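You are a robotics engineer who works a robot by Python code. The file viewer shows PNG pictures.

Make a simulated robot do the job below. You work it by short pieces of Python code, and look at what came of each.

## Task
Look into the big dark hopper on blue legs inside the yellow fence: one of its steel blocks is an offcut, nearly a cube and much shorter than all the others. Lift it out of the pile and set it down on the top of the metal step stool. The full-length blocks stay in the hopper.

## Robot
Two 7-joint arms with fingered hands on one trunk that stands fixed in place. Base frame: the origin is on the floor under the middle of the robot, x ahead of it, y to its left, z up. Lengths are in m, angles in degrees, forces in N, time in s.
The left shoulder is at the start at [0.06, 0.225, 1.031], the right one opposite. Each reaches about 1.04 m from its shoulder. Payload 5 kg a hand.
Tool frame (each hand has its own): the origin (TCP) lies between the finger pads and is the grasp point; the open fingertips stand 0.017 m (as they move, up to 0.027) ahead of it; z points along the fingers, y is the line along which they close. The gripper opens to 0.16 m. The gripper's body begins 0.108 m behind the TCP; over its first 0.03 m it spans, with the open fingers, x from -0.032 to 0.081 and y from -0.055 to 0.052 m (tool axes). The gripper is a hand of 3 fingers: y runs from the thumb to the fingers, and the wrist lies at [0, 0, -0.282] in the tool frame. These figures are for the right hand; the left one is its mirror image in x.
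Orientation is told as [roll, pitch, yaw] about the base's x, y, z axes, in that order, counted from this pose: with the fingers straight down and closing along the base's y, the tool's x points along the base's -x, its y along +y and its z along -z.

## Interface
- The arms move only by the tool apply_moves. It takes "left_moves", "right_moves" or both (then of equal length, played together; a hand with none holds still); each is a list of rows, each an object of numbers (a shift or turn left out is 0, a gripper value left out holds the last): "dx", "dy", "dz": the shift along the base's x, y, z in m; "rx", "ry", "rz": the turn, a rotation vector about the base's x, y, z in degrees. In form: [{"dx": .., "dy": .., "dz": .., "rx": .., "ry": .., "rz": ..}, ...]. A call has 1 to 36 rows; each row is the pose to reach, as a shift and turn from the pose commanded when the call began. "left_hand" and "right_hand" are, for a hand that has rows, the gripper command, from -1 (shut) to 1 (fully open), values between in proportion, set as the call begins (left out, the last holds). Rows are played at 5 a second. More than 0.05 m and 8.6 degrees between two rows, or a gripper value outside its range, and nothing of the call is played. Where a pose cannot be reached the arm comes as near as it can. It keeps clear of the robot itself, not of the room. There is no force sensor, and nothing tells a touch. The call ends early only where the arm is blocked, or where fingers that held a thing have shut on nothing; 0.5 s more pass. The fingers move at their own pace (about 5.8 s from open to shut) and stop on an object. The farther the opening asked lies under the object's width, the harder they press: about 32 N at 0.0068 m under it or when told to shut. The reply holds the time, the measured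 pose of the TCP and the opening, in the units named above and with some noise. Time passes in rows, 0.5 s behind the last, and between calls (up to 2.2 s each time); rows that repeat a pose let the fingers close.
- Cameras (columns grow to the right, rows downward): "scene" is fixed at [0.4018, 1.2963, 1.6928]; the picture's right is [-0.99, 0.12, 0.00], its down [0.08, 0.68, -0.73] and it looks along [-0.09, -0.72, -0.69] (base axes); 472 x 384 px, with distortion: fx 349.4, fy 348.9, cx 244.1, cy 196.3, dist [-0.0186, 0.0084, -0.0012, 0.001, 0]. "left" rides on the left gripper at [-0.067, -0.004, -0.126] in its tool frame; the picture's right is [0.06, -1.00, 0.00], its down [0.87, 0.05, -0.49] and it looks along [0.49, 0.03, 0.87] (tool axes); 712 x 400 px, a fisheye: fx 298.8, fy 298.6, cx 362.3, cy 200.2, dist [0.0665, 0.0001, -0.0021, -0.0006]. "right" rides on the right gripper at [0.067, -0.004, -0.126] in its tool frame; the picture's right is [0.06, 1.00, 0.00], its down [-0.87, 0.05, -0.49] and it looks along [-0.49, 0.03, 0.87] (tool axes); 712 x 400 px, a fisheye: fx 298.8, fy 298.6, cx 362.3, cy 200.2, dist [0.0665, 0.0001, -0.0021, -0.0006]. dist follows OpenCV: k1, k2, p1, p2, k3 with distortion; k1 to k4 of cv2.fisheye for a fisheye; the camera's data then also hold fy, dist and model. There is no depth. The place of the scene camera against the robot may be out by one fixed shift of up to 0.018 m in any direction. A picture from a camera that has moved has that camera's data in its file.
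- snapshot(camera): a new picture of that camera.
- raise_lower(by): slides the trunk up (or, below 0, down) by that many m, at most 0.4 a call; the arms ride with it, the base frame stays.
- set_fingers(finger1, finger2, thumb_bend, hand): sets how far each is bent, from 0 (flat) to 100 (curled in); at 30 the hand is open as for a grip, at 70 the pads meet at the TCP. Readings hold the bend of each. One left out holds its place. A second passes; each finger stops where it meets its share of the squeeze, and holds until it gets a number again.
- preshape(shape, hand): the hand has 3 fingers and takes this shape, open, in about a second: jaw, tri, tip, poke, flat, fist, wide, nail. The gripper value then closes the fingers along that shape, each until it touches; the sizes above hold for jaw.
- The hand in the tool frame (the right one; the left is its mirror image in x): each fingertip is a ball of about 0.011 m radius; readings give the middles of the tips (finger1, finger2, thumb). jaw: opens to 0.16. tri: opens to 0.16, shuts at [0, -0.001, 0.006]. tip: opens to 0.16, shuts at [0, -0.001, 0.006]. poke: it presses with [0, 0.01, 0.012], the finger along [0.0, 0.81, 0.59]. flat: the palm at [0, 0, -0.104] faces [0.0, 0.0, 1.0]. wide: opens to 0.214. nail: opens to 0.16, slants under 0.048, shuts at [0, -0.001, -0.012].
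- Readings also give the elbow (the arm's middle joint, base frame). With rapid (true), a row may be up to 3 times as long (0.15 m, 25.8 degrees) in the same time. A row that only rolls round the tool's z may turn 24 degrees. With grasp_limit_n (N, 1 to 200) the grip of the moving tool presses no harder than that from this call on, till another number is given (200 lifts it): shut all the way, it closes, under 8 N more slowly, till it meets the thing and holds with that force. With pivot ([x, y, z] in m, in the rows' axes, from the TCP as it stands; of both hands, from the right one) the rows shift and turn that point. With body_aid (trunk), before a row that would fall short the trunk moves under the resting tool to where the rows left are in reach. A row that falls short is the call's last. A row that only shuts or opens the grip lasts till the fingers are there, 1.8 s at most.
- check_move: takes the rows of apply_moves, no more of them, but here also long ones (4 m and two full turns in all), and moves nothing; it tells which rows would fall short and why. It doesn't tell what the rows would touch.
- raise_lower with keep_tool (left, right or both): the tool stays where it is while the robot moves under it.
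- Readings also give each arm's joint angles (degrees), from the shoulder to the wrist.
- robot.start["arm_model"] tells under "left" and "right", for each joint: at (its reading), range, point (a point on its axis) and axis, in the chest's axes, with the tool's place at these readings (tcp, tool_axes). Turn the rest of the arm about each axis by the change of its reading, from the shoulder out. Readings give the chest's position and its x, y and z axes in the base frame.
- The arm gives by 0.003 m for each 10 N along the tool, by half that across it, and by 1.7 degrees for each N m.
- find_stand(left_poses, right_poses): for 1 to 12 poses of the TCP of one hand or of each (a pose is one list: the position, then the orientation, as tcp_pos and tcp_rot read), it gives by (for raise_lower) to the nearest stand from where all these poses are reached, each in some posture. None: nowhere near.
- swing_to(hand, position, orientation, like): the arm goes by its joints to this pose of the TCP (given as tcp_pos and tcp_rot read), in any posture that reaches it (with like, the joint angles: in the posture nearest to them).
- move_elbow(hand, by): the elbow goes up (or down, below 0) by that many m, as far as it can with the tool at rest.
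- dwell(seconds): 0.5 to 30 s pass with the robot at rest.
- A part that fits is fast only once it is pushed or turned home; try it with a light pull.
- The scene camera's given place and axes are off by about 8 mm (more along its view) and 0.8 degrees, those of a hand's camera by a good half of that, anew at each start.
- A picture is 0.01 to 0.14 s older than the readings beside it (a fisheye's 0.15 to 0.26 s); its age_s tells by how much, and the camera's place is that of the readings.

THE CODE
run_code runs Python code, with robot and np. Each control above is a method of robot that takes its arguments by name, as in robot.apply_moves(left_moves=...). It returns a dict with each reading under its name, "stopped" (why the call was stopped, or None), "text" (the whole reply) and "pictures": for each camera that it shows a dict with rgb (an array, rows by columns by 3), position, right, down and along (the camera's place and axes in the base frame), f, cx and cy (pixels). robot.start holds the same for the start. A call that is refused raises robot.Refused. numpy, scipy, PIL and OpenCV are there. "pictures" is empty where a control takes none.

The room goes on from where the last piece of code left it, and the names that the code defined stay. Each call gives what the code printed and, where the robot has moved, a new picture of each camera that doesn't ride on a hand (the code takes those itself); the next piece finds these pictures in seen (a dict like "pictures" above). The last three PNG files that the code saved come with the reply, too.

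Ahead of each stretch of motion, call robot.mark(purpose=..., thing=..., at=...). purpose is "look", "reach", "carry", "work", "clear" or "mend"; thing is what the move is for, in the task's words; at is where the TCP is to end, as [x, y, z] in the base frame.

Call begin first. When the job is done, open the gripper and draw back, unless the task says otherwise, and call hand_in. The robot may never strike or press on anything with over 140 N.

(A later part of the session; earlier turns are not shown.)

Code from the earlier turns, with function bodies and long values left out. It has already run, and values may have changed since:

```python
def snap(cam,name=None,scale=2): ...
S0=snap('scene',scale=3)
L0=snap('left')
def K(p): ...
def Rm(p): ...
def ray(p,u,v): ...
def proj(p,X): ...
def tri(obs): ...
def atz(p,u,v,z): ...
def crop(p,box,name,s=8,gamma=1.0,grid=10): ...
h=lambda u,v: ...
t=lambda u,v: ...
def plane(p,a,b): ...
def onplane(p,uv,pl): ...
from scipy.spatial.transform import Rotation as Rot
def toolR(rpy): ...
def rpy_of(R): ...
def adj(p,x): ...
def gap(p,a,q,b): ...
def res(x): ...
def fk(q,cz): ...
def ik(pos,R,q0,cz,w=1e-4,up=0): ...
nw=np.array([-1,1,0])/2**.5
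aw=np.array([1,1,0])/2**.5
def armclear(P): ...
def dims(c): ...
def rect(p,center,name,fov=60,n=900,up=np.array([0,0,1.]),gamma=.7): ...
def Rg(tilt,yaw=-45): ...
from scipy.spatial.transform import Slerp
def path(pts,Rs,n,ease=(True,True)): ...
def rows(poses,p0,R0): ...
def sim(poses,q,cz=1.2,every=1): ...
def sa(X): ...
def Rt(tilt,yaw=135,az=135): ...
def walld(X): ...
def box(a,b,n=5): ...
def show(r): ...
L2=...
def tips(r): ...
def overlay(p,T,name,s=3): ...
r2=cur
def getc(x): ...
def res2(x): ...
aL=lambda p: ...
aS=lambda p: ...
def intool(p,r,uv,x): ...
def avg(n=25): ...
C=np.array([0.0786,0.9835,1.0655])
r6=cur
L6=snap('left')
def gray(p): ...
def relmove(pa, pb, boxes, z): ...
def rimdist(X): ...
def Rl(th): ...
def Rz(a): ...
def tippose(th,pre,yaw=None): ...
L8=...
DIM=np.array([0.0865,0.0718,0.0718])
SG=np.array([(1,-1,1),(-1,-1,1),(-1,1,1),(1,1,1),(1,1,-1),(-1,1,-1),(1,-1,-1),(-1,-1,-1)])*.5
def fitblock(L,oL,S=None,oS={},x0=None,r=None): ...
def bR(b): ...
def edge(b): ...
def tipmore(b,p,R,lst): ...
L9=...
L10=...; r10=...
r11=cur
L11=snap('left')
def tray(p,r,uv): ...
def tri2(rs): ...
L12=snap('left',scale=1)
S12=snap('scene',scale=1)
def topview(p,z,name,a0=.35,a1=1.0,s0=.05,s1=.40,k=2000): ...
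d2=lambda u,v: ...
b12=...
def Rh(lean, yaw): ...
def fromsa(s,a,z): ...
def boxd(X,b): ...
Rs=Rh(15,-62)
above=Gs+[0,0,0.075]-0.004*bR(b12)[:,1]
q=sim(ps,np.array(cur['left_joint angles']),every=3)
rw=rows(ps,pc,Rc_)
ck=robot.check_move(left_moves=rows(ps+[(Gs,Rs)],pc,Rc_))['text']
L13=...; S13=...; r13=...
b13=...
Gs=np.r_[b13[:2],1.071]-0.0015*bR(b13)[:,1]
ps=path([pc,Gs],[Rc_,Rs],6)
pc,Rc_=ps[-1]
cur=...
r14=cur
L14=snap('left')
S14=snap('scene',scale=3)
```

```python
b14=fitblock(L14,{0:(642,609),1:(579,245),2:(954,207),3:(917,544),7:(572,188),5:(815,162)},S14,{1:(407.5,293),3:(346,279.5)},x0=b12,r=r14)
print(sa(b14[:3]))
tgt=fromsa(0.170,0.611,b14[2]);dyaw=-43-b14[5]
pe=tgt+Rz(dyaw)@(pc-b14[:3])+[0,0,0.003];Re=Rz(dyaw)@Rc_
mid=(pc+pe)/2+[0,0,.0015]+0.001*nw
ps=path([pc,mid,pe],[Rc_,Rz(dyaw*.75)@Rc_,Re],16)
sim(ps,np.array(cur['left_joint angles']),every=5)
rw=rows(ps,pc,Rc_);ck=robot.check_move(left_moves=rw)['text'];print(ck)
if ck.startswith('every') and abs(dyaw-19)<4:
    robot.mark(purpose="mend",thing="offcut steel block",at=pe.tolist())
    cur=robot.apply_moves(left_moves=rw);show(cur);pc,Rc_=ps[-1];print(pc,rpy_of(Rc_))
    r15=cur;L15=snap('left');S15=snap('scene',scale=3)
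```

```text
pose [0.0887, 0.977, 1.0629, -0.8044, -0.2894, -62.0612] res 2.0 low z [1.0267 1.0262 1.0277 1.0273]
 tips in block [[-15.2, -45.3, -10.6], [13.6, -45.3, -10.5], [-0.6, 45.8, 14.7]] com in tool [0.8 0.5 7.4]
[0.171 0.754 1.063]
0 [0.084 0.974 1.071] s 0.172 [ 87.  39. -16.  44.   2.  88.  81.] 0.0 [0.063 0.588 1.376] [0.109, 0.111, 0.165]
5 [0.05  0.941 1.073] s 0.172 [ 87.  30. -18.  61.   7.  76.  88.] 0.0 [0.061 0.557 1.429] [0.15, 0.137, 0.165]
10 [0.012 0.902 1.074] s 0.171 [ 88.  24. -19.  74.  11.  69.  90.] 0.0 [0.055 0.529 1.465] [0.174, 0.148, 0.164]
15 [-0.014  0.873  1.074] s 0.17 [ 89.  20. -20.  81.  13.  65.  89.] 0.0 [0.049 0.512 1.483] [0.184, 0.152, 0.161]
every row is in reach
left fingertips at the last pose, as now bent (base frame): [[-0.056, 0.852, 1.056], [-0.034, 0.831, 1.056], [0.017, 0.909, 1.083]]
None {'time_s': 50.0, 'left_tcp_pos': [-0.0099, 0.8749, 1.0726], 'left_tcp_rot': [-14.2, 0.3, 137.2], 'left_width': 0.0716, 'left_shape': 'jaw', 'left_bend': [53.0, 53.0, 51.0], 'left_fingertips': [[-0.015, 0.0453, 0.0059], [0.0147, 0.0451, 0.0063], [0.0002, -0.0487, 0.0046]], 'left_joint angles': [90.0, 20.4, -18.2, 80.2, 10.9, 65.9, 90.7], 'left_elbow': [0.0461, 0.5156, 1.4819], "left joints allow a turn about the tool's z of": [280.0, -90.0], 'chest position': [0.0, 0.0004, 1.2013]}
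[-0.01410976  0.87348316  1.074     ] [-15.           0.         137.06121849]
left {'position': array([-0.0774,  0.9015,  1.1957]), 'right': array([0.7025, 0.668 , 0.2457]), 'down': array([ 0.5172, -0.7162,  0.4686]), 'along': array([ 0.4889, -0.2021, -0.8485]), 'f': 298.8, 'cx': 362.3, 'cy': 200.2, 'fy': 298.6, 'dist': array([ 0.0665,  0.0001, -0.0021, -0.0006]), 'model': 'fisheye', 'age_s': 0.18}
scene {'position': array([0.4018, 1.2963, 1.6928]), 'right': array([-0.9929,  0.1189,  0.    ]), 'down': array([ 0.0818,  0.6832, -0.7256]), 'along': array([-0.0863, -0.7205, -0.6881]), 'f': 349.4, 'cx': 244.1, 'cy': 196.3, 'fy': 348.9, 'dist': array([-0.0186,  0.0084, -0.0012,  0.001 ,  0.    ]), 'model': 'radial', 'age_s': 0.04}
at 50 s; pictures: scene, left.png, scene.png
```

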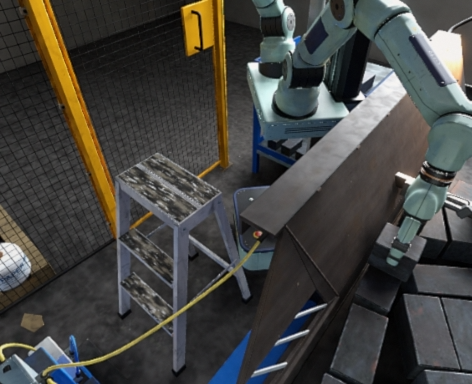

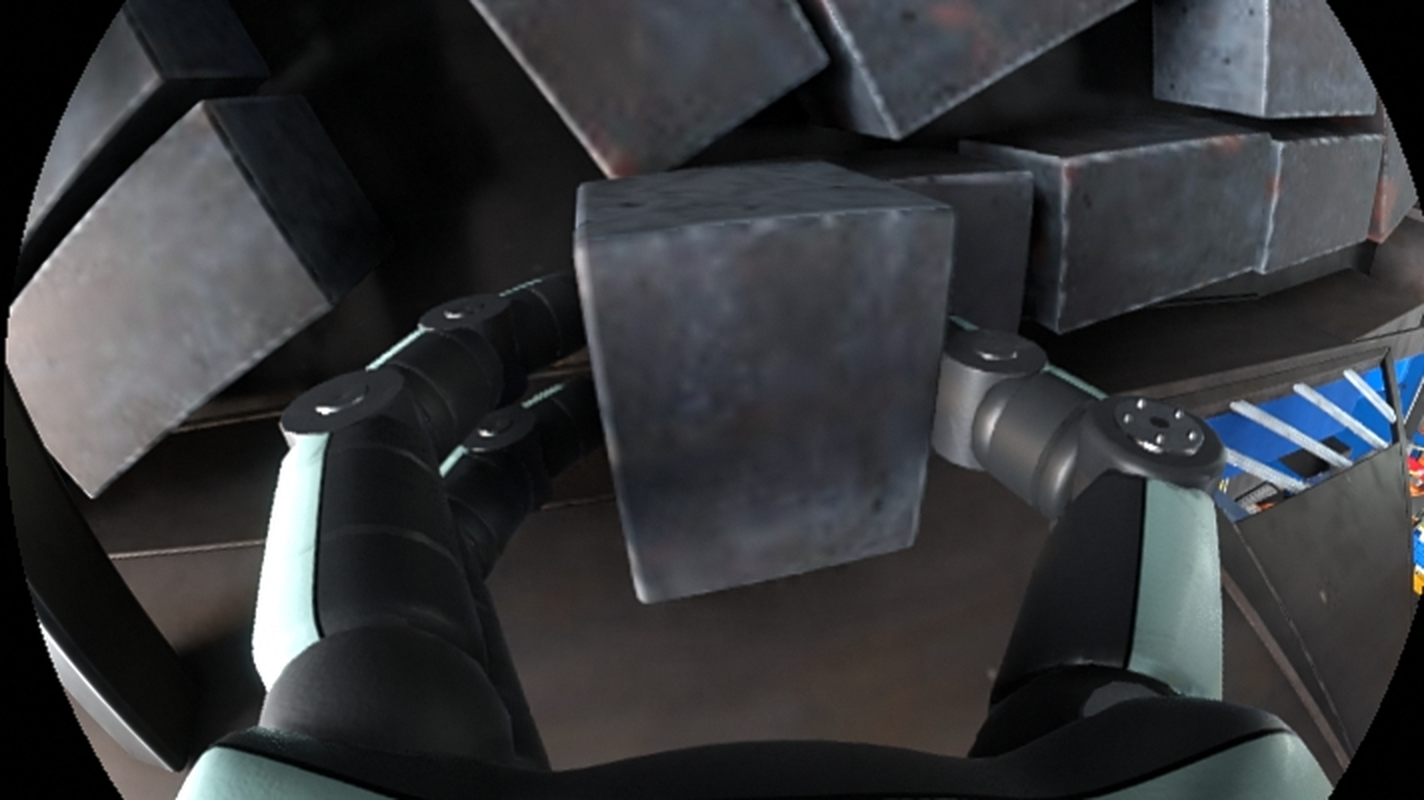

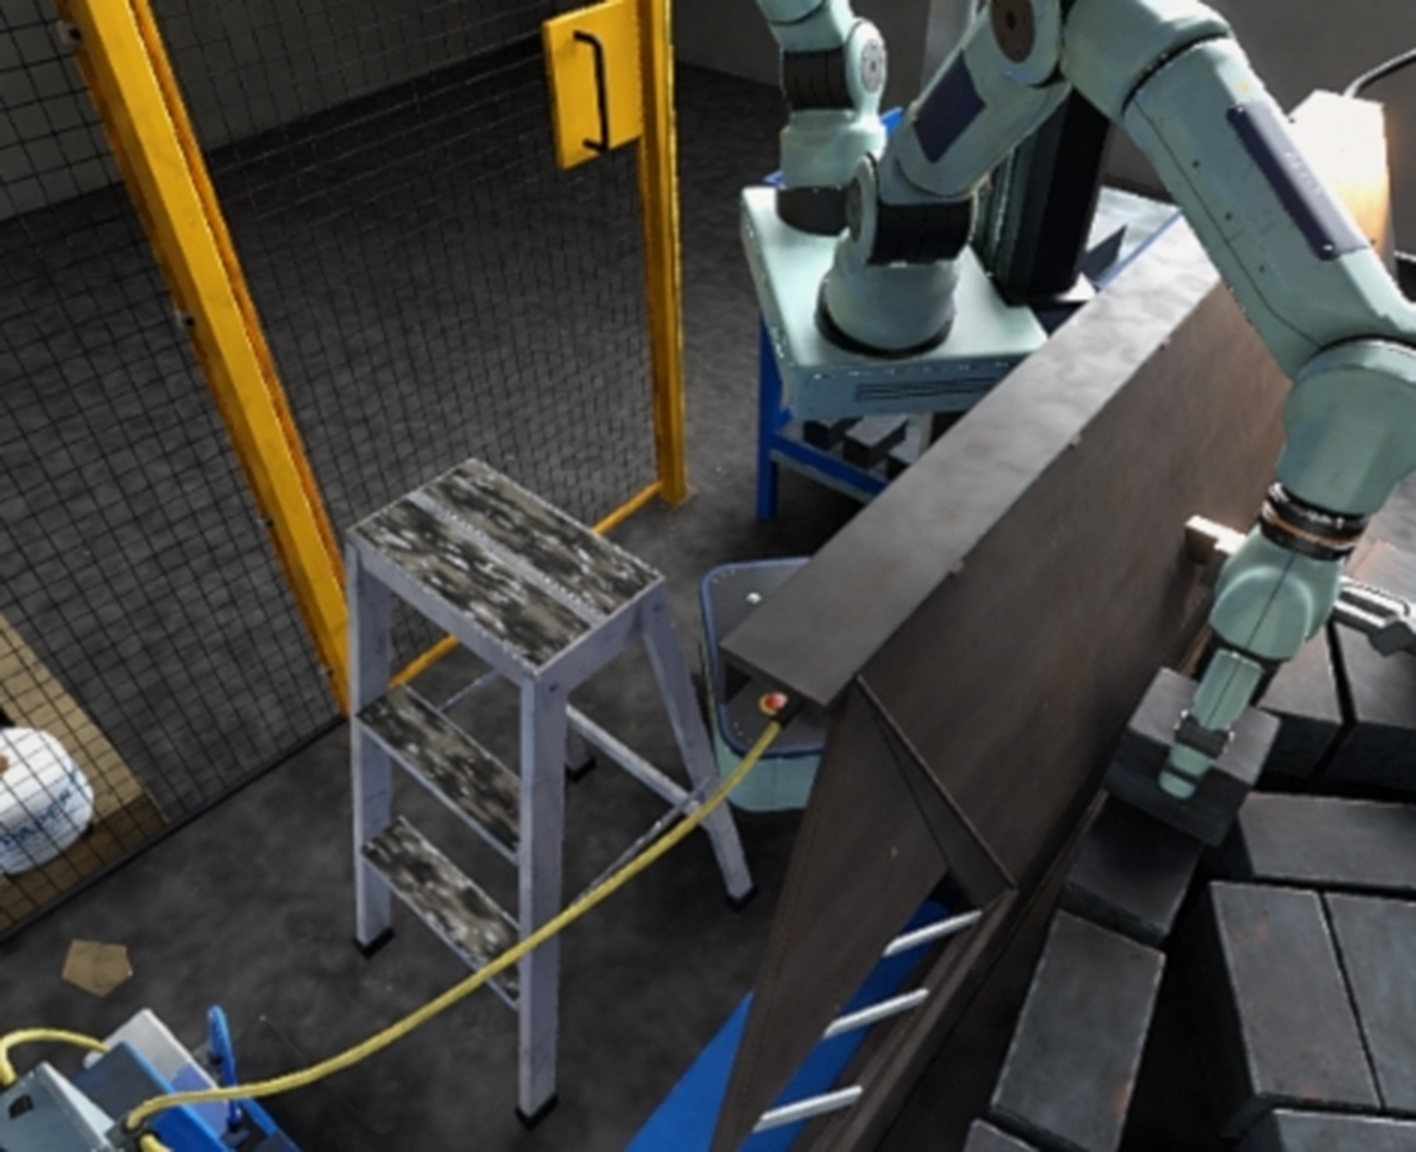

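```python
b15=fitblock(L15,{0:(641,605),1:(578,241),2:(954,206),3:(916,542),7:(579,184),5:(822,160)},S15,{0:t(1162,668),1:t(1279,717),3:t(1127,727),5:t(1217,846)},x0=np.r_[tgt,0,0,-43],r=r15)
print(sa(b15[:3]),[sa(x).tolist() for x in b15[:3]+(SG*DIM)@bR(b15).T][4:])
for z in [1.024,1.028]:
    print('U1 +a end',sa(atz(aL(L15),*h(1033,172),z)),sa(atz(aS(S15),*t(1166,931),z)),sa(atz(aS(S15),*t(1066,879),z)),'-a end',sa(atz(aS(S0),378,248,z)),sa(atz(aS(S0),409,262,z)),'blk corner scene',sa(atz(aS(S15),*t(1217,846),z)))
print('W1',[(sa(X),e) for X,e in [tri([(aL(L2),*h(305,277)),(aL(L15),*h(330,308)),(aL(L13),*h(209,465))])]])
print('V1',[(sa(X),e) for X,e in [tri([(aL(L14),*h(421,274)),(aL(L15),*h(900,138)),(aL(L9),*h(478,272)),(aL(L8),*h(485,259))])]])
topview(aL(L15),1.026,'a.png',a0=.4,a1=.85,s0=.05,s1=.3,k=3000)
crop(S15,(345,200,445,320),'b.png',9,0.5)
```

```text
pose [-0.0075, 0.8768, 1.0658, 0.9485, -0.5511, -42.9405] res 2.0 low z [1.0309 1.0301 1.0297 1.0289]
 tips in block [[-15.3, -45.7, -9.2], [14.4, -45.3, -9.7], [-0.2, 45.6, 13.5]] com in tool [ 0.4 -1.3  7.3]
[0.168 0.615 1.066] [[0.126, 0.653, 1.031], [0.212, 0.65, 1.03], [0.123, 0.581, 1.03], [0.209, 0.578, 1.029]]
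U1 +a end [0.209 0.737 1.024] [0.208 0.733 1.024] [0.136 0.738 1.024] -a end [0.127 0.592 1.024] [0.2   0.586 1.024] blk corner scene [0.212 0.644 1.024]
U1 +a end [0.21  0.734 1.028] [0.208 0.735 1.028] [0.136 0.74  1.028] -a end [0.127 0.595 1.028] [0.2   0.59  1.028] blk corner scene [0.212 0.647 1.028]
W1 [(array([0.184, 0.498, 1.024]), [0.0009, 0.0016, 0.0011])]
V1 [(array([0.219, 0.68 , 1.023]), [0.0003, 0.0005, 0.0009, 0.0006])]
at 50 s; pictures: a.png, b.png
```

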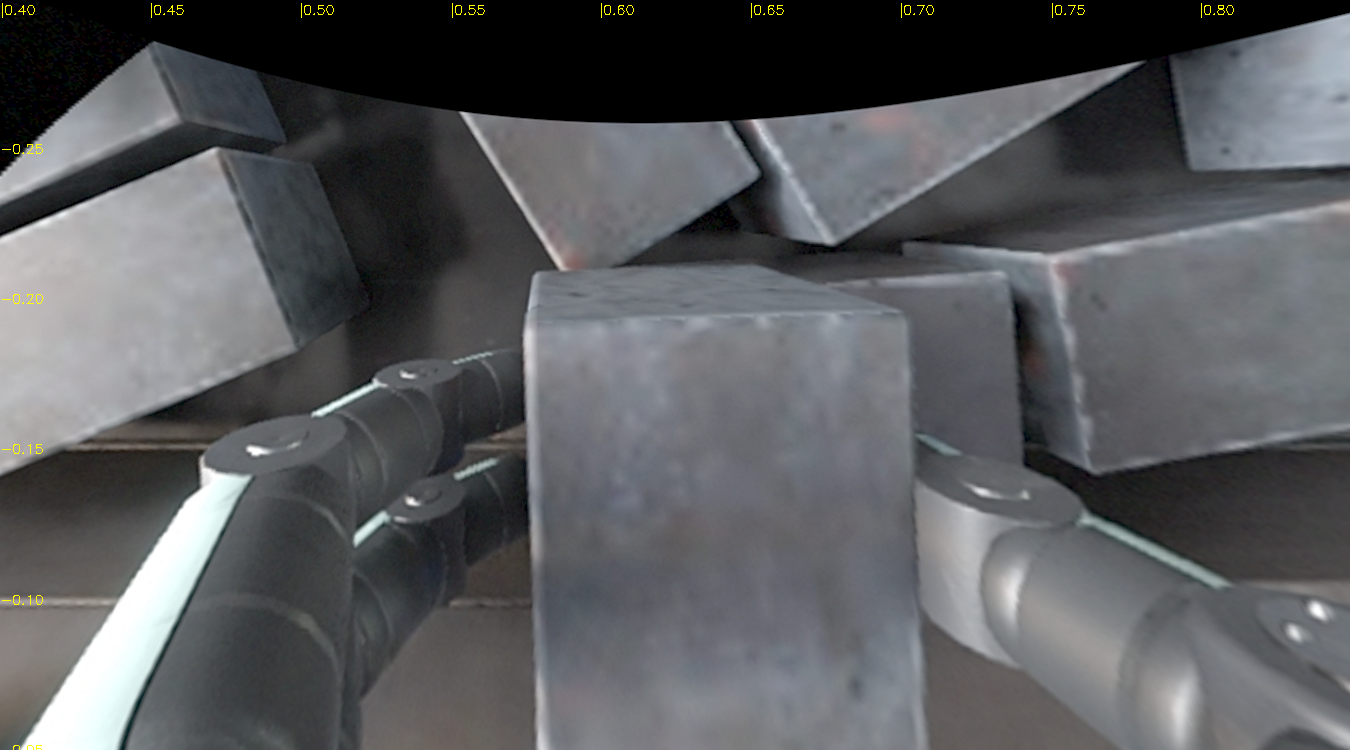

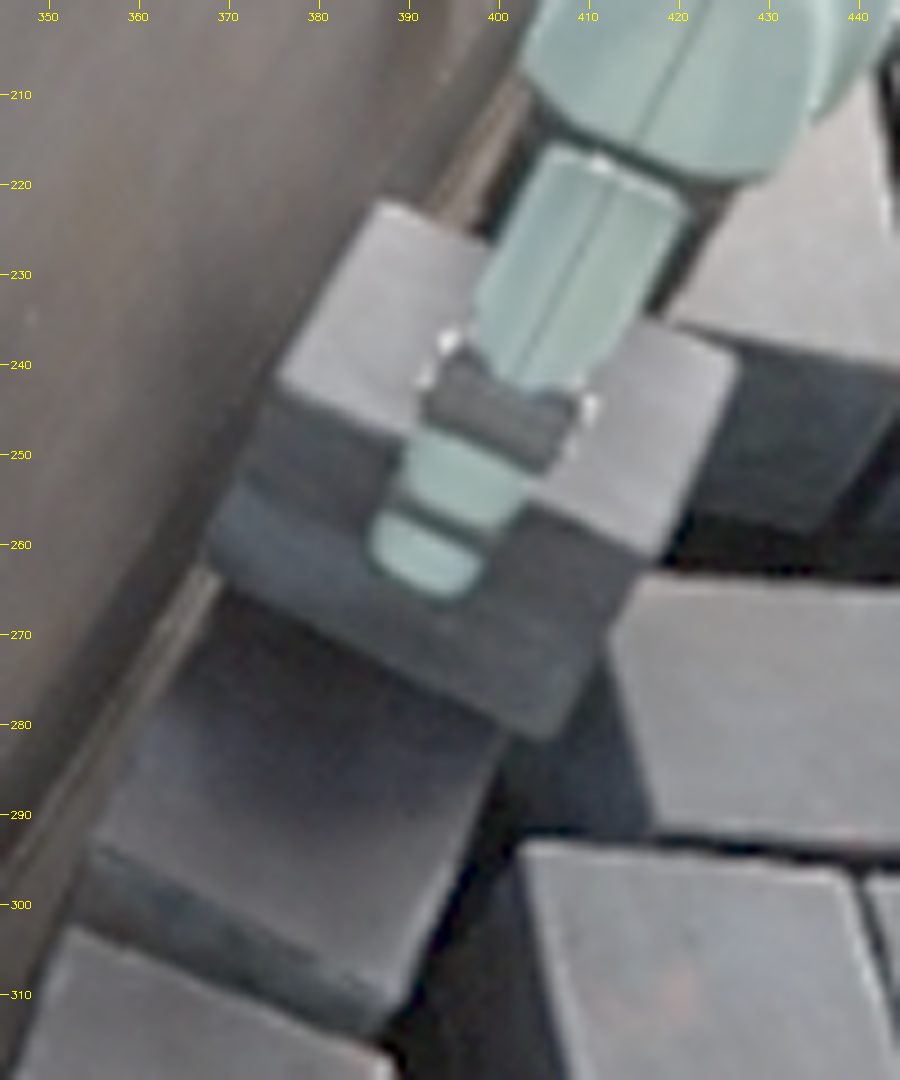

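```python
u=Rz(2)@aw
sh=-0.007*u+0.001*nw
robot.mark(purpose="mend",thing="offcut steel block",at=(pc+sh).tolist())
ps=path([pc,pc+sh],[Rc_,Rc_],3)
cur=robot.apply_moves(left_moves=rows(ps,pc,Rc_));show(cur);pc,Rc_=ps[-1]
Cn=b15[:3]+np.array(cur['left_tcp_pos'])-np.array(r15['left_tcp_pos']);Cn[2]=1.0635;print(sa(Cn))
Eb=Cn-0.0359*u-[0,0,.0359]
Gh=Eb+0.041*u+[0,0,0.0065];Rk=Rh(24,-43)
fr=[0,0.01,0.04,0.1,0.2,0.35,0.52,0.69,0.84,0.95,1]
sl=Slerp([0,1],Rot.from_matrix([Rc_,Rk]))
ps=[(pc+(Gh-pc)*f+0.002*u*(1-f),sl(f).as_matrix()) for f in fr]
sim(ps,np.array(cur['left_joint angles']),every=5)
if 0.604<Cn@aw<0.612:
    robot.mark(purpose="mend",thing="offcut steel block",at=Gh.tolist())
    cur=robot.apply_moves(left_moves=rows(ps,pc,Rc_),left_hand=0.42);show(cur);pc,Rc_=ps[-1];print(pc,rpy_of(Rc_))
r16=cur;L16=snap('left');S16=snap('scene',scale=3)
```

```text
None {'time_s': 50.9, 'left_tcp_pos': [-0.0138, 0.8714, 1.0738], 'left_tcp_rot': [-14.7, 0.2, 137.0], 'left_width': 0.0706, 'left_shape': 'jaw', 'left_bend': [53.0, 53.0, 50.0], 'left_fingertips': [[-0.0151, 0.0437, 0.0068], [0.0161, 0.0435, 0.0071], [0.0002, -0.0487, 0.0046]], 'left_joint angles': [90.7, 19.9, -18.1, 81.2, 11.9, 65.5, 89.4], 'left_elbow': [0.0484, 0.5113, 1.4837], "left joints allow a turn about the tool's z of": [280.0, -90.0], 'chest position': [-0.0003, 0.0004, 1.1999]}
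[0.168 0.609 1.064]
0 [-0.018  0.871  1.074] s 0.171 [ 91.  20. -18.  82.  12.  65.  89.] 0.0 [0.045 0.51  1.485] [0.184, 0.153, 0.162]
5 [-0.015  0.873  1.06 ] s 0.17 [ 93.  20. -16.  84.  18.  61.  86.] 0.0 [0.041 0.511 1.484] [0.182, 0.141, 0.161]
10 [-0.008  0.877  1.034] s 0.168 [ 97.  21. -13.  89.  30.  55.  78.] 0.0 [0.031 0.515 1.479] [0.176, 0.12, 0.158]
None {'time_s': 53.3, 'left_tcp_pos': [-0.0094, 0.8765, 1.0347], 'left_tcp_rot': [-23.8, 0.2, 137.3], 'left_width': 0.1146, 'left_shape': 'jaw', 'left_bend': [42.0, 42.0, 41.0], 'left_fingertips': [[-0.0153, 0.0668, 0.0059], [0.0155, 0.0668, 0.0069], [0.0002, -0.0692, 0.0052]], 'left_joint angles': [96.4, 21.1, -13.4, 88.8, 30.1, 55.0, 77.5], 'left_elbow': [0.0323, 0.5151, 1.4832], "left joints allow a turn about the tool's z of": [270.0, -130.0], 'chest position': [0.0003, 0.0013, 1.2006]}
[-0.00795558  0.87705294  1.0341    ] [-2.40000000e+01 -1.27222187e-14  1.37000000e+02]
left {'position': array([-0.0885,  0.889 ,  1.1502]), 'right': array([0.6652, 0.6281, 0.4039]), 'down': array([ 0.4666, -0.7719,  0.4319]), 'along': array([ 0.583 , -0.0988, -0.8065]), 'f': 298.8, 'cx': 362.3, 'cy': 200.2, 'fy': 298.6, 'dist': array([ 0.0665,  0.0001, -0.0021, -0.0006]), 'model': 'fisheye', 'age_s': 0.173}
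scene {'position': array([0.4018, 1.2963, 1.6928]), 'right': array([-0.9929,  0.1189,  0.    ]), 'down': array([ 0.0818,  0.6832, -0.7256]), 'along': array([-0.0863, -0.7205, -0.6881]), 'f': 349.4, 'cx': 244.1, 'cy': 196.3, 'fy': 348.9, 'dist': array([-0.0186,  0.0084, -0.0012,  0.001 ,  0.    ]), 'model': 'radial', 'age_s': 0.034}
at 53 s; pictures: scene, left.png, scene.png
```

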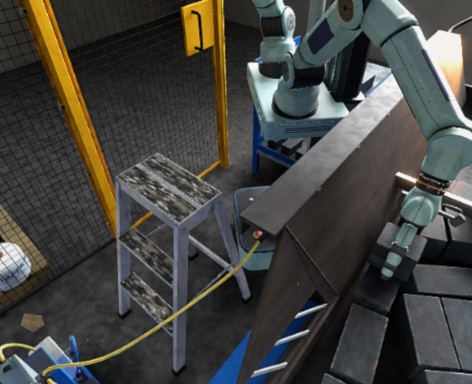

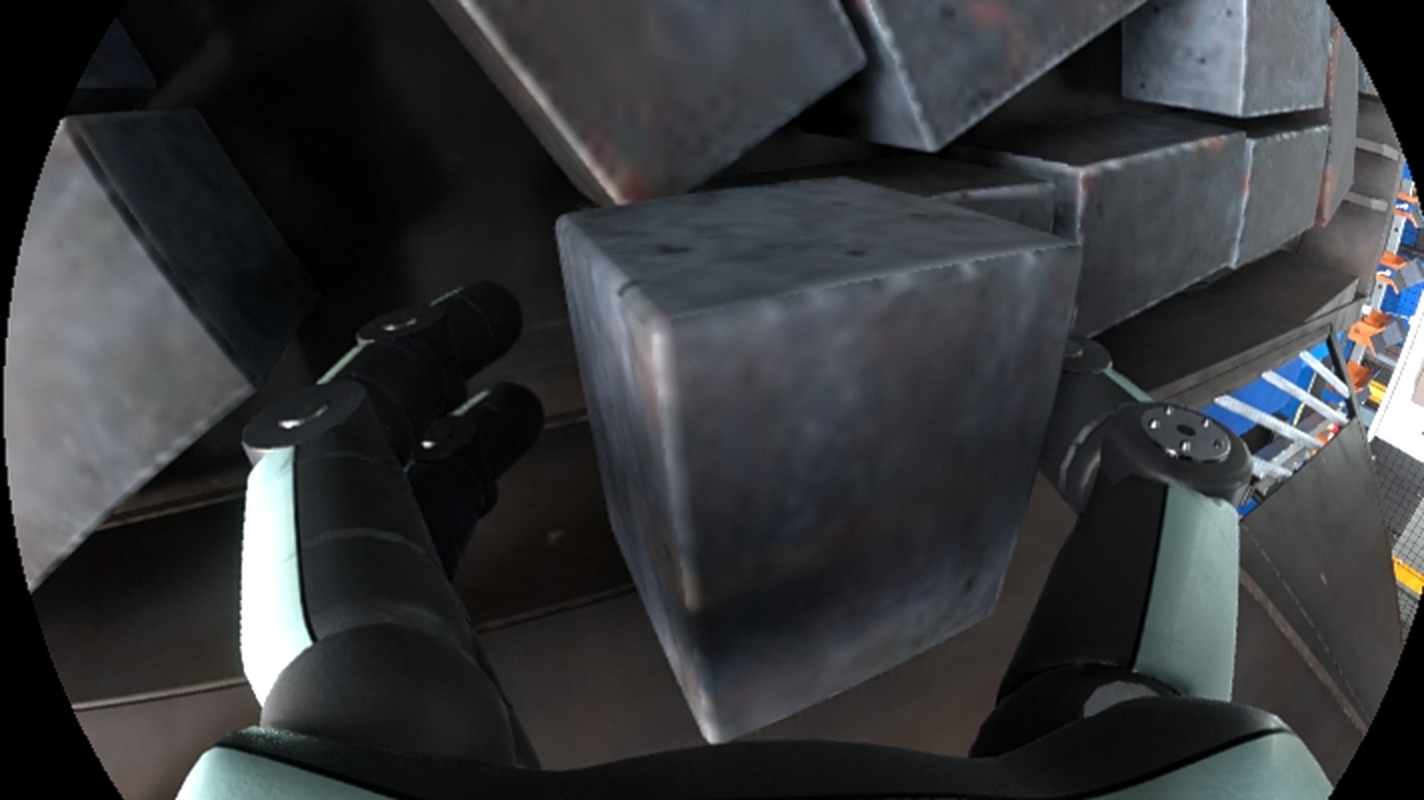

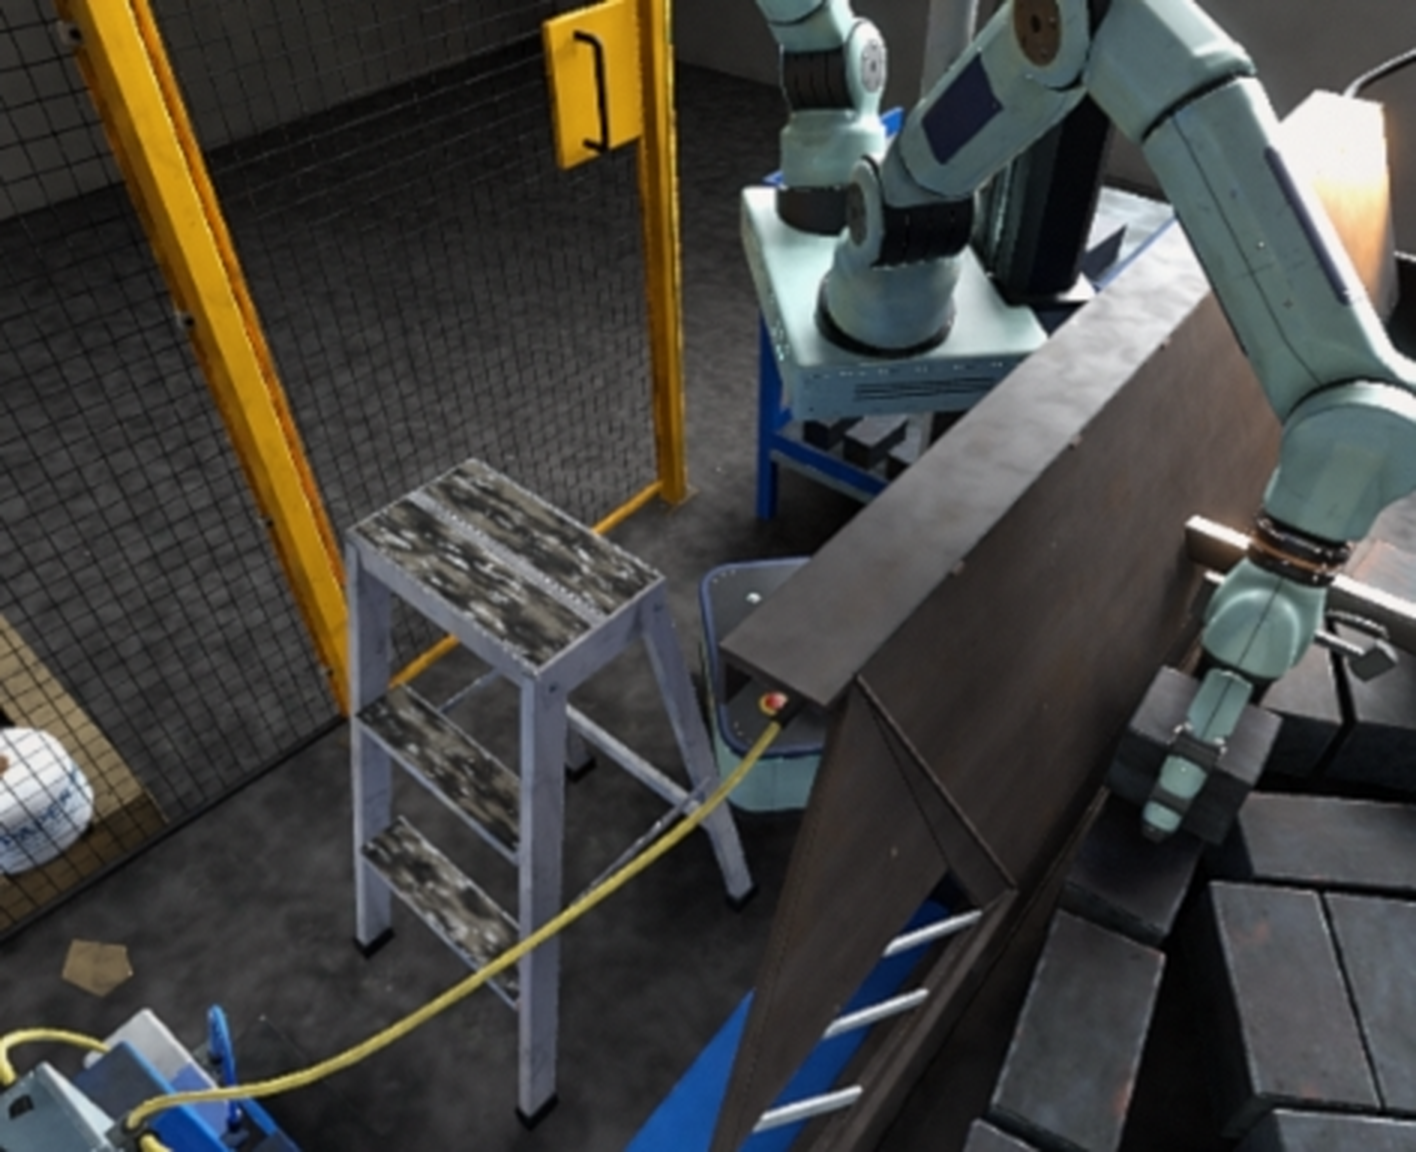

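```python
oL16={0:(711,750),1:(662,318),2:(1084,243),3:(991,614),7:(555,214),5:(848,175)}
b16=fitblock(L16,oL16,x0=np.r_[Cn,0,0,-43],r=r16)
print(sa(b16[:3]),[sa(x).tolist() for x in b16[:3]+(SG*DIM)@bR(b16).T][4:])
R=toolR(cur['left_tcp_rot']);o=np.array(cur['left_tcp_pos'])
print('corners in tool',(((b16[:3]+(SG*DIM)@bR(b16).T)-o)@R*1000).round(1).tolist())
for yf,yt in [(.042,.042),(.045,.045)]:
    T=o+np.array([[-.015,yf,.006],[.015,yf,.006],[0,-yt,.0045]])@R.T
    print([sa(x).tolist() for x in T],((T-b16[:3])@bR(b16)*1000).round(1).tolist())
print('V1',[(sa(X),e) for X,e in [tri([(aL(L14),*h(421,274)),(aL(L16),*h(935,151))])]])
crop(L16,(120,60,440,340),'a.png',4,0.45,20)
```

```text
pose [-0.0081, 0.8763, 1.0622, -0.26, -0.3314, -43.6283] res 2.2 low z [1.0264 1.0259 1.0267 1.0262]
 tips in block [[-15.7, -59.4, -60.1], [15.1, -58.5, -61.0], [-2.1, 64.7, -4.0]] com in tool [  1.2 -11.7 -24.8]
[0.168 0.614 1.062] [[0.125, 0.651, 1.026], [0.212, 0.649, 1.026], [0.124, 0.579, 1.027], [0.21, 0.577, 1.026]]
corners in tool [[43.8, 7.0, -72.6], [-42.7, 5.8, -71.9], [-41.5, -59.7, -42.6], [45.0, -58.5, -43.4], [45.1, -29.3, 22.2], [-41.4, -30.5, 22.9], [43.9, 36.3, -7.1], [-42.5, 35.1, -6.3]]
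[[0.182, 0.577, 1.012], [0.152, 0.578, 1.012], [0.171, 0.653, 1.048]] [[-15.7, -36.7, -50.0], [14.3, -36.3, -50.1], [-1.9, 39.6, -14.4]]
[[0.182, 0.574, 1.011], [0.152, 0.575, 1.011], [0.171, 0.656, 1.049]] [[-15.7, -39.5, -51.3], [14.3, -39.0, -51.3], [-1.9, 42.3, -13.2]]
V1 [(array([0.219, 0.681, 1.024]), [0.0006, 0.0006])]
at 53 s; pictures: a.png
```

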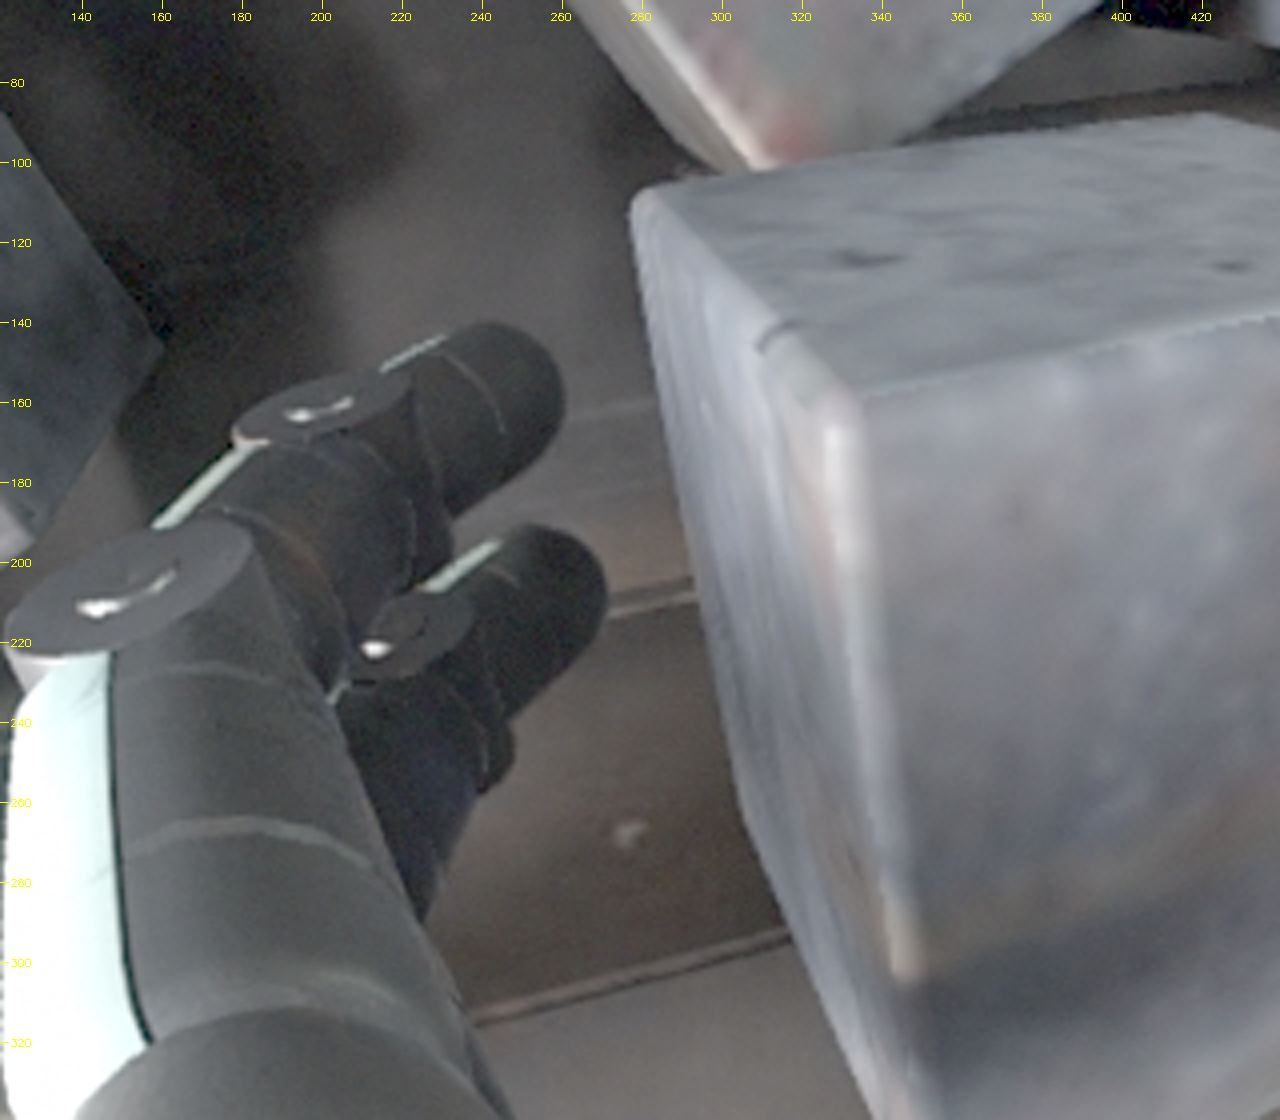

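```python
pe=pc+Rc_@np.array([0.001,-0.008,0.005])
ps=path([pc,pe],[Rc_,Rc_],3);ps+= [ps[-1]]*7
robot.mark(purpose="mend",thing="offcut steel block",at=pe.tolist())
cur=robot.apply_moves(left_moves=rows(ps,pc,Rc_),left_hand=-1);show(cur);pc,Rc_=ps[-1];print(pc,rpy_of(Rc_))
r17=cur;L17=snap('left');S17=snap('scene',scale=3)
print([sa(x).tolist() for x in tips(cur)])
```

```text
None {'time_s': 56.6, 'left_tcp_pos': [-0.0039, 0.881, 1.03], 'left_tcp_rot': [-23.2, 0.3, 137.2], 'left_width': 0.0578, 'left_shape': 'jaw', 'left_bend': [54.0, 54.0, 57.0], 'left_fingertips': [[-0.0147, 0.043, 0.0053], [0.015, 0.043, 0.0041], [-0.0001, -0.0329, 0.0036]], 'left_joint angles': [95.1, 21.6, -13.8, 88.0, 29.1, 54.7, 79.3], 'left_elbow': [0.0363, 0.5173, 1.4756], "left joints allow a turn about the tool's z of": [270.0, -130.0], 'chest position': [0.0003, 0.0013, 1.2006]}
[-8.52970275e-04  8.83203284e-01  1.03278617e+00] [-2.40000000e+01 -1.27222187e-14  1.37000000e+02]
left {'position': array([-0.0831,  0.893 ,  1.1466]), 'right': array([0.6666, 0.6331, 0.3936]), 'down': array([ 0.4721, -0.7671,  0.4343]), 'along': array([ 0.5768, -0.1037, -0.8102]), 'f': 298.8, 'cx': 362.3, 'cy': 200.2, 'fy': 298.6, 'dist': array([ 0.0665,  0.0001, -0.0021, -0.0006]), 'model': 'fisheye', 'age_s': 0.194}
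scene {'position': array([0.4018, 1.2963, 1.6928]), 'right': array([-0.9929,  0.1189,  0.    ]), 'down': array([ 0.0818,  0.6832, -0.7256]), 'along': array([-0.0863, -0.7205, -0.6881]), 'f': 349.4, 'cx': 244.1, 'cy': 196.3, 'fy': 348.9, 'dist': array([-0.0186,  0.0084, -0.0012,  0.001 ,  0.    ]), 'model': 'radial', 'age_s': 0.021}
[[0.181, 0.582, 1.008], [0.152, 0.583, 1.009], [0.17, 0.652, 1.04]]
at 57 s; pictures: scene, left.png, scene.png
```

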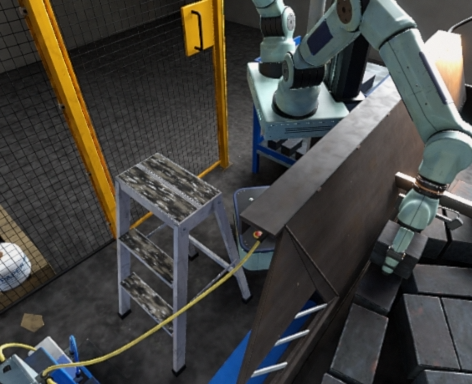

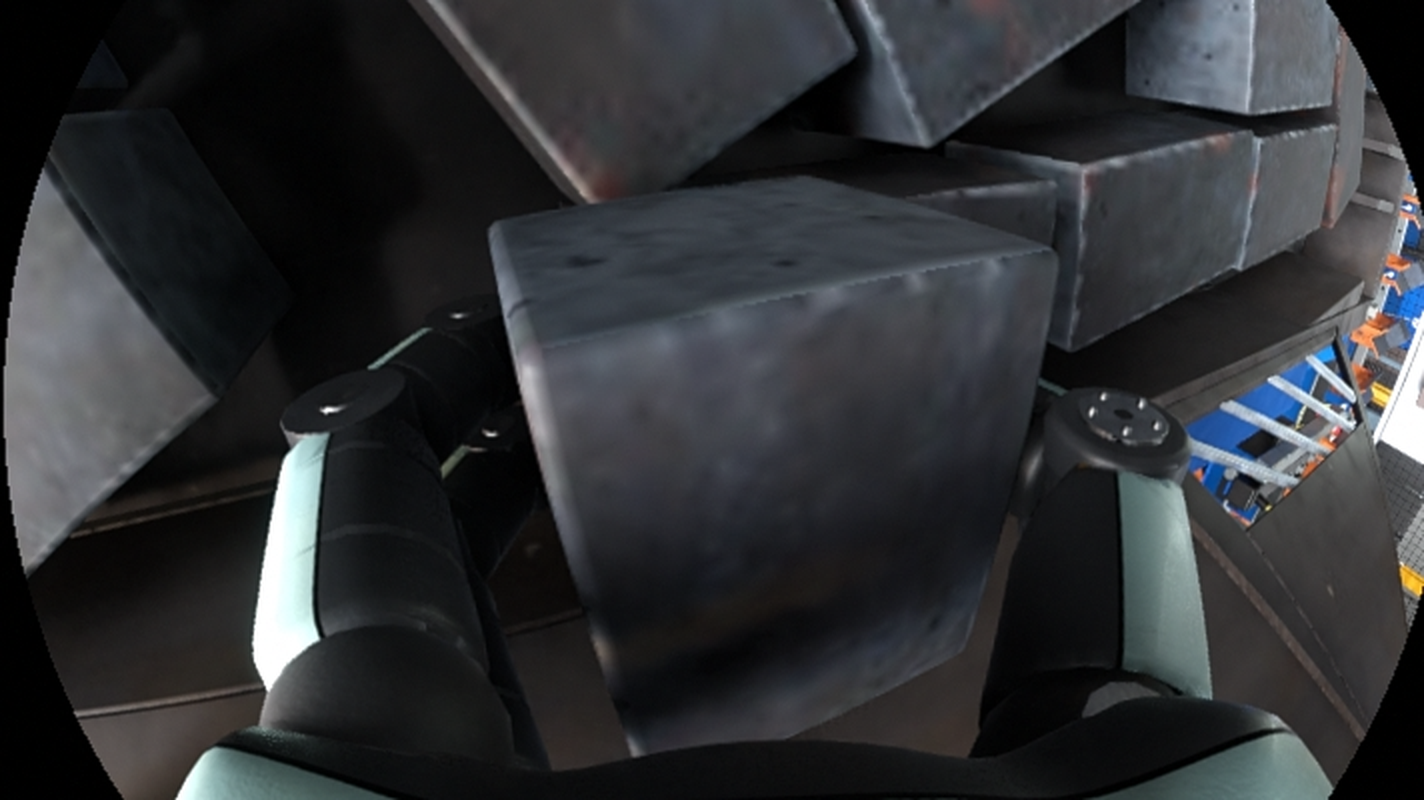

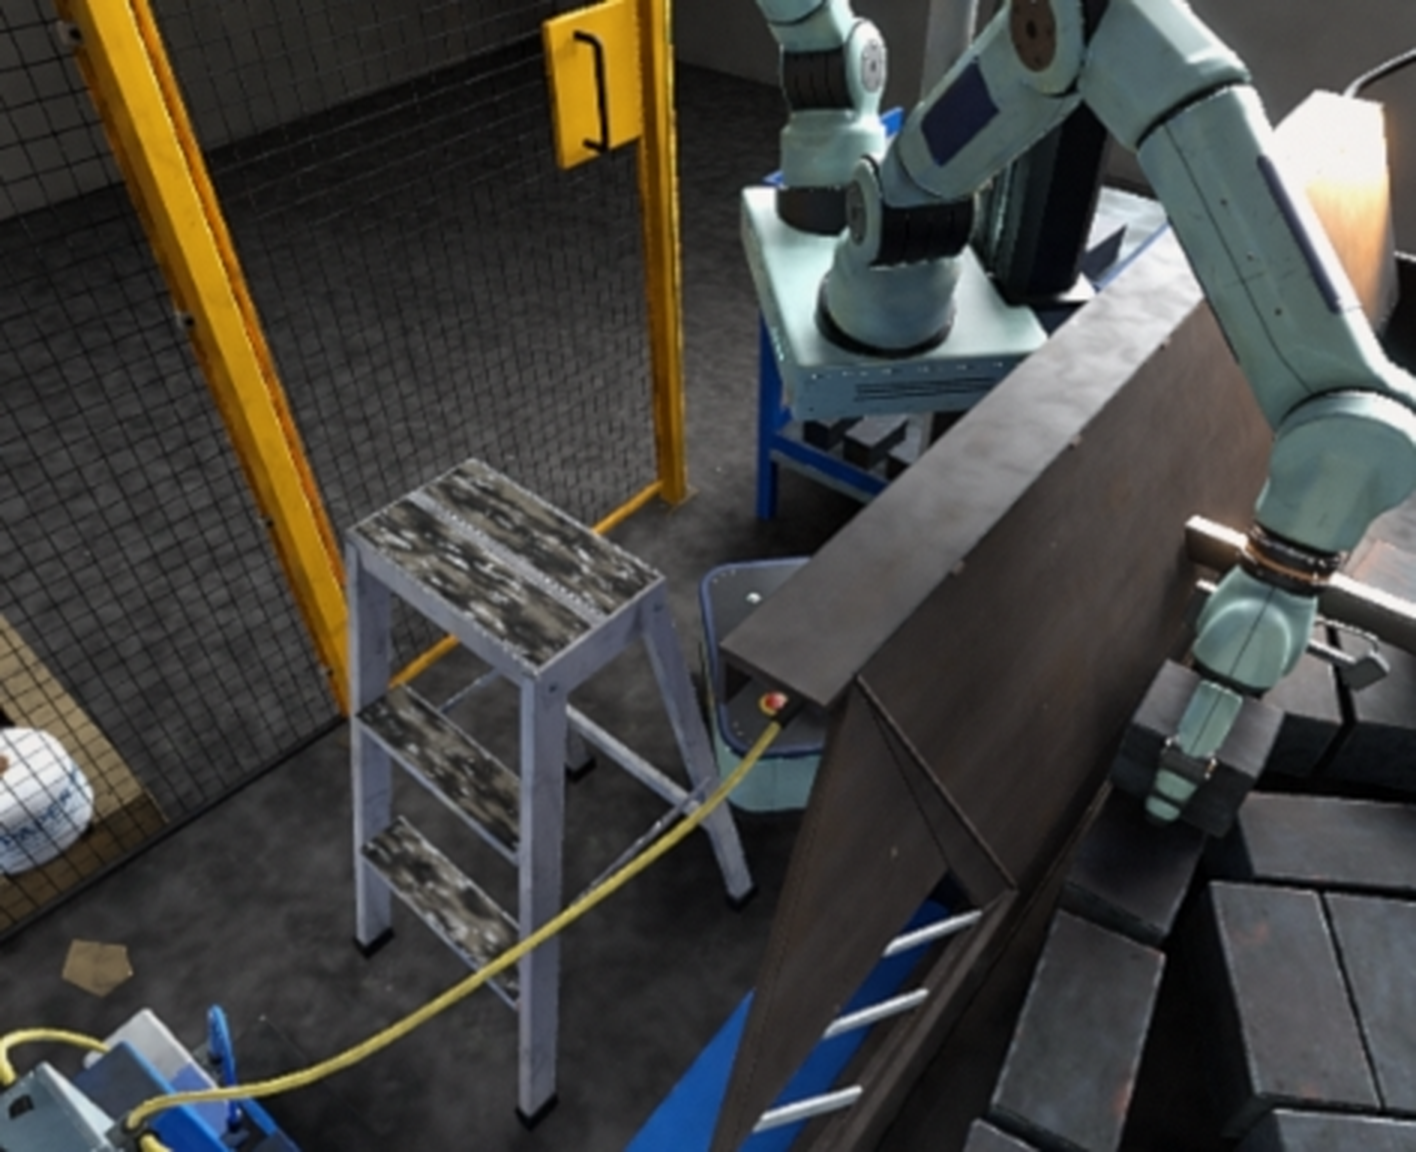

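```python
b17=fitblock(L17,{1:(535,352),2:(1061,251),3:(963,652),7:(488,222),5:(806,174)},x0=b16,r=r17)
def cit(b,r):
    R=toolR(r['left_tcp_rot']);o=np.array(r['left_tcp_pos'])
    print('corners in tool',(((b[:3]+(SG*DIM)@bR(b).T)-o)@R*1000).round(1).tolist())
cit(b17,r17)
piv=b17[:3]+bR(b17)@[0,.0359,-.0359];ax=Rz(-43)@[1,0,0]
ps=[]
for d,z in [(.5,.0003),(1.5,.001),(3,.002),(5,.003),(7,.0042),(9,.0056),(11,.0072),(12.5,.009),(14,.011),(15,.0135),(15.6,.016),(16,.019),(16,.0215),(16,.023)]:
    W=Rot.from_rotvec(-ax*np.radians(d)).as_matrix();ps.append((piv+W@(pc-piv)+[0,0,z]-0.004*u*min(1,d/7),W@Rc_))
sim(ps,np.array(cur['left_joint angles']),every=6)
robot.mark(purpose="carry",thing="offcut steel block",at=ps[-1][0].tolist())
cur=robot.apply_moves(left_moves=rows(ps,pc,Rc_));show(cur);pc,Rc_=ps[-1];print(pc,rpy_of(Rc_),cur['chest axes'])
r18=cur;L18=snap('left');S18=snap('scene',scale=3)
```

```text
pose [-0.0143, 0.8706, 1.0635, -1.3209, -0.1888, -43.6053] res 2.0 low z [1.0269 1.0266 1.0286 1.0283]
 tips in block [[-13.9, -21.7, -55.8], [15.8, -21.8, -54.7], [-0.3, 46.8, -22.7]] com in tool [ -0.4   0.3 -36.5]
corners in tool [[42.5, 18.6, -84.3], [-44.0, 17.4, -83.9], [-43.0, -47.9, -54.1], [43.5, -46.7, -54.5], [43.3, -16.9, 10.9], [-43.2, -18.1, 11.2], [42.3, 48.4, -18.9], [-44.2, 47.2, -18.6]]
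0 [-1.000e-03  8.830e-01  1.033e+00] s 0.168 [ 95.  22. -14.  88.  29.  55.  79.] 0.0 [0.035 0.518 1.476] [0.175, 0.119, 0.157]
6 [-0.003  0.881  1.043] s 0.168 [ 88.  23. -20.  80.  12.  63.  92.] 0.0 [0.055 0.528 1.466] [0.174, 0.13, 0.159]
12 [-0.002  0.882  1.059] s 0.168 [ 85.  25. -22.  74.   4.  71.  96.] 0.0 [0.064 0.533 1.461] [0.174, 0.14, 0.16]
13 [-0.002  0.882  1.06 ] s 0.168 [ 85.  24. -22.  74.   4.  71.  96.] 0.0 [0.064 0.533 1.461] [0.174, 0.141, 0.16]
None {'time_s': 59.9, 'left_tcp_pos': [-0.0028, 0.8828, 1.0579], 'left_tcp_rot': [-8.2, 0.1, 137.3], 'left_width': 0.0539, 'left_shape': 'jaw', 'left_bend': [55.0, 55.0, 58.0], 'left_fingertips': [[-0.0146, 0.0405, 0.005], [0.0152, 0.0406, 0.0048], [-0.0003, -0.0333, 0.0038]], 'left_joint angles': [84.6, 24.2, -22.5, 74.7, 4.4, 70.4, 95.6], 'left_elbow': [0.0633, 0.5297, 1.4627], "left joints allow a turn about the tool's z of": [290.0, -150.0], 'chest position': [0.0007, 0.0032, 1.2013]}
[-0.00200546  0.8819674   1.06016116] [ -8.   0. 137.] [[1.0, -0.0002, 0.0], [0.0002, 1.0, -0.0023], [0.0, 0.0023, 1.0]]
left {'position': array([-0.0616,  0.9178,  1.1824]), 'right': array([0.7147, 0.6844, 0.1445]), 'down': array([ 0.5537, -0.6797,  0.481 ]), 'along': array([ 0.4275, -0.2638, -0.8647]), 'f': 298.8, 'cx': 362.3, 'cy': 200.2, 'fy': 298.6, 'dist': array([ 0.0665,  0.0001, -0.0021, -0.0006]), 'model': 'fisheye', 'age_s': 0.181}
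scene {'position': array([0.4018, 1.2963, 1.6928]), 'right': array([-0.9929,  0.1189,  0.    ]), 'down': array([ 0.0818,  0.6832, -0.7256]), 'along': array([-0.0863, -0.7205, -0.6881]), 'f': 349.4, 'cx': 244.1, 'cy': 196.3, 'fy': 348.9, 'dist': array([-0.0186,  0.0084, -0.0012,  0.001 ,  0.    ]), 'model': 'radial', 'age_s': 0.041}
at 60 s; pictures: scene, left.png, scene.png
```

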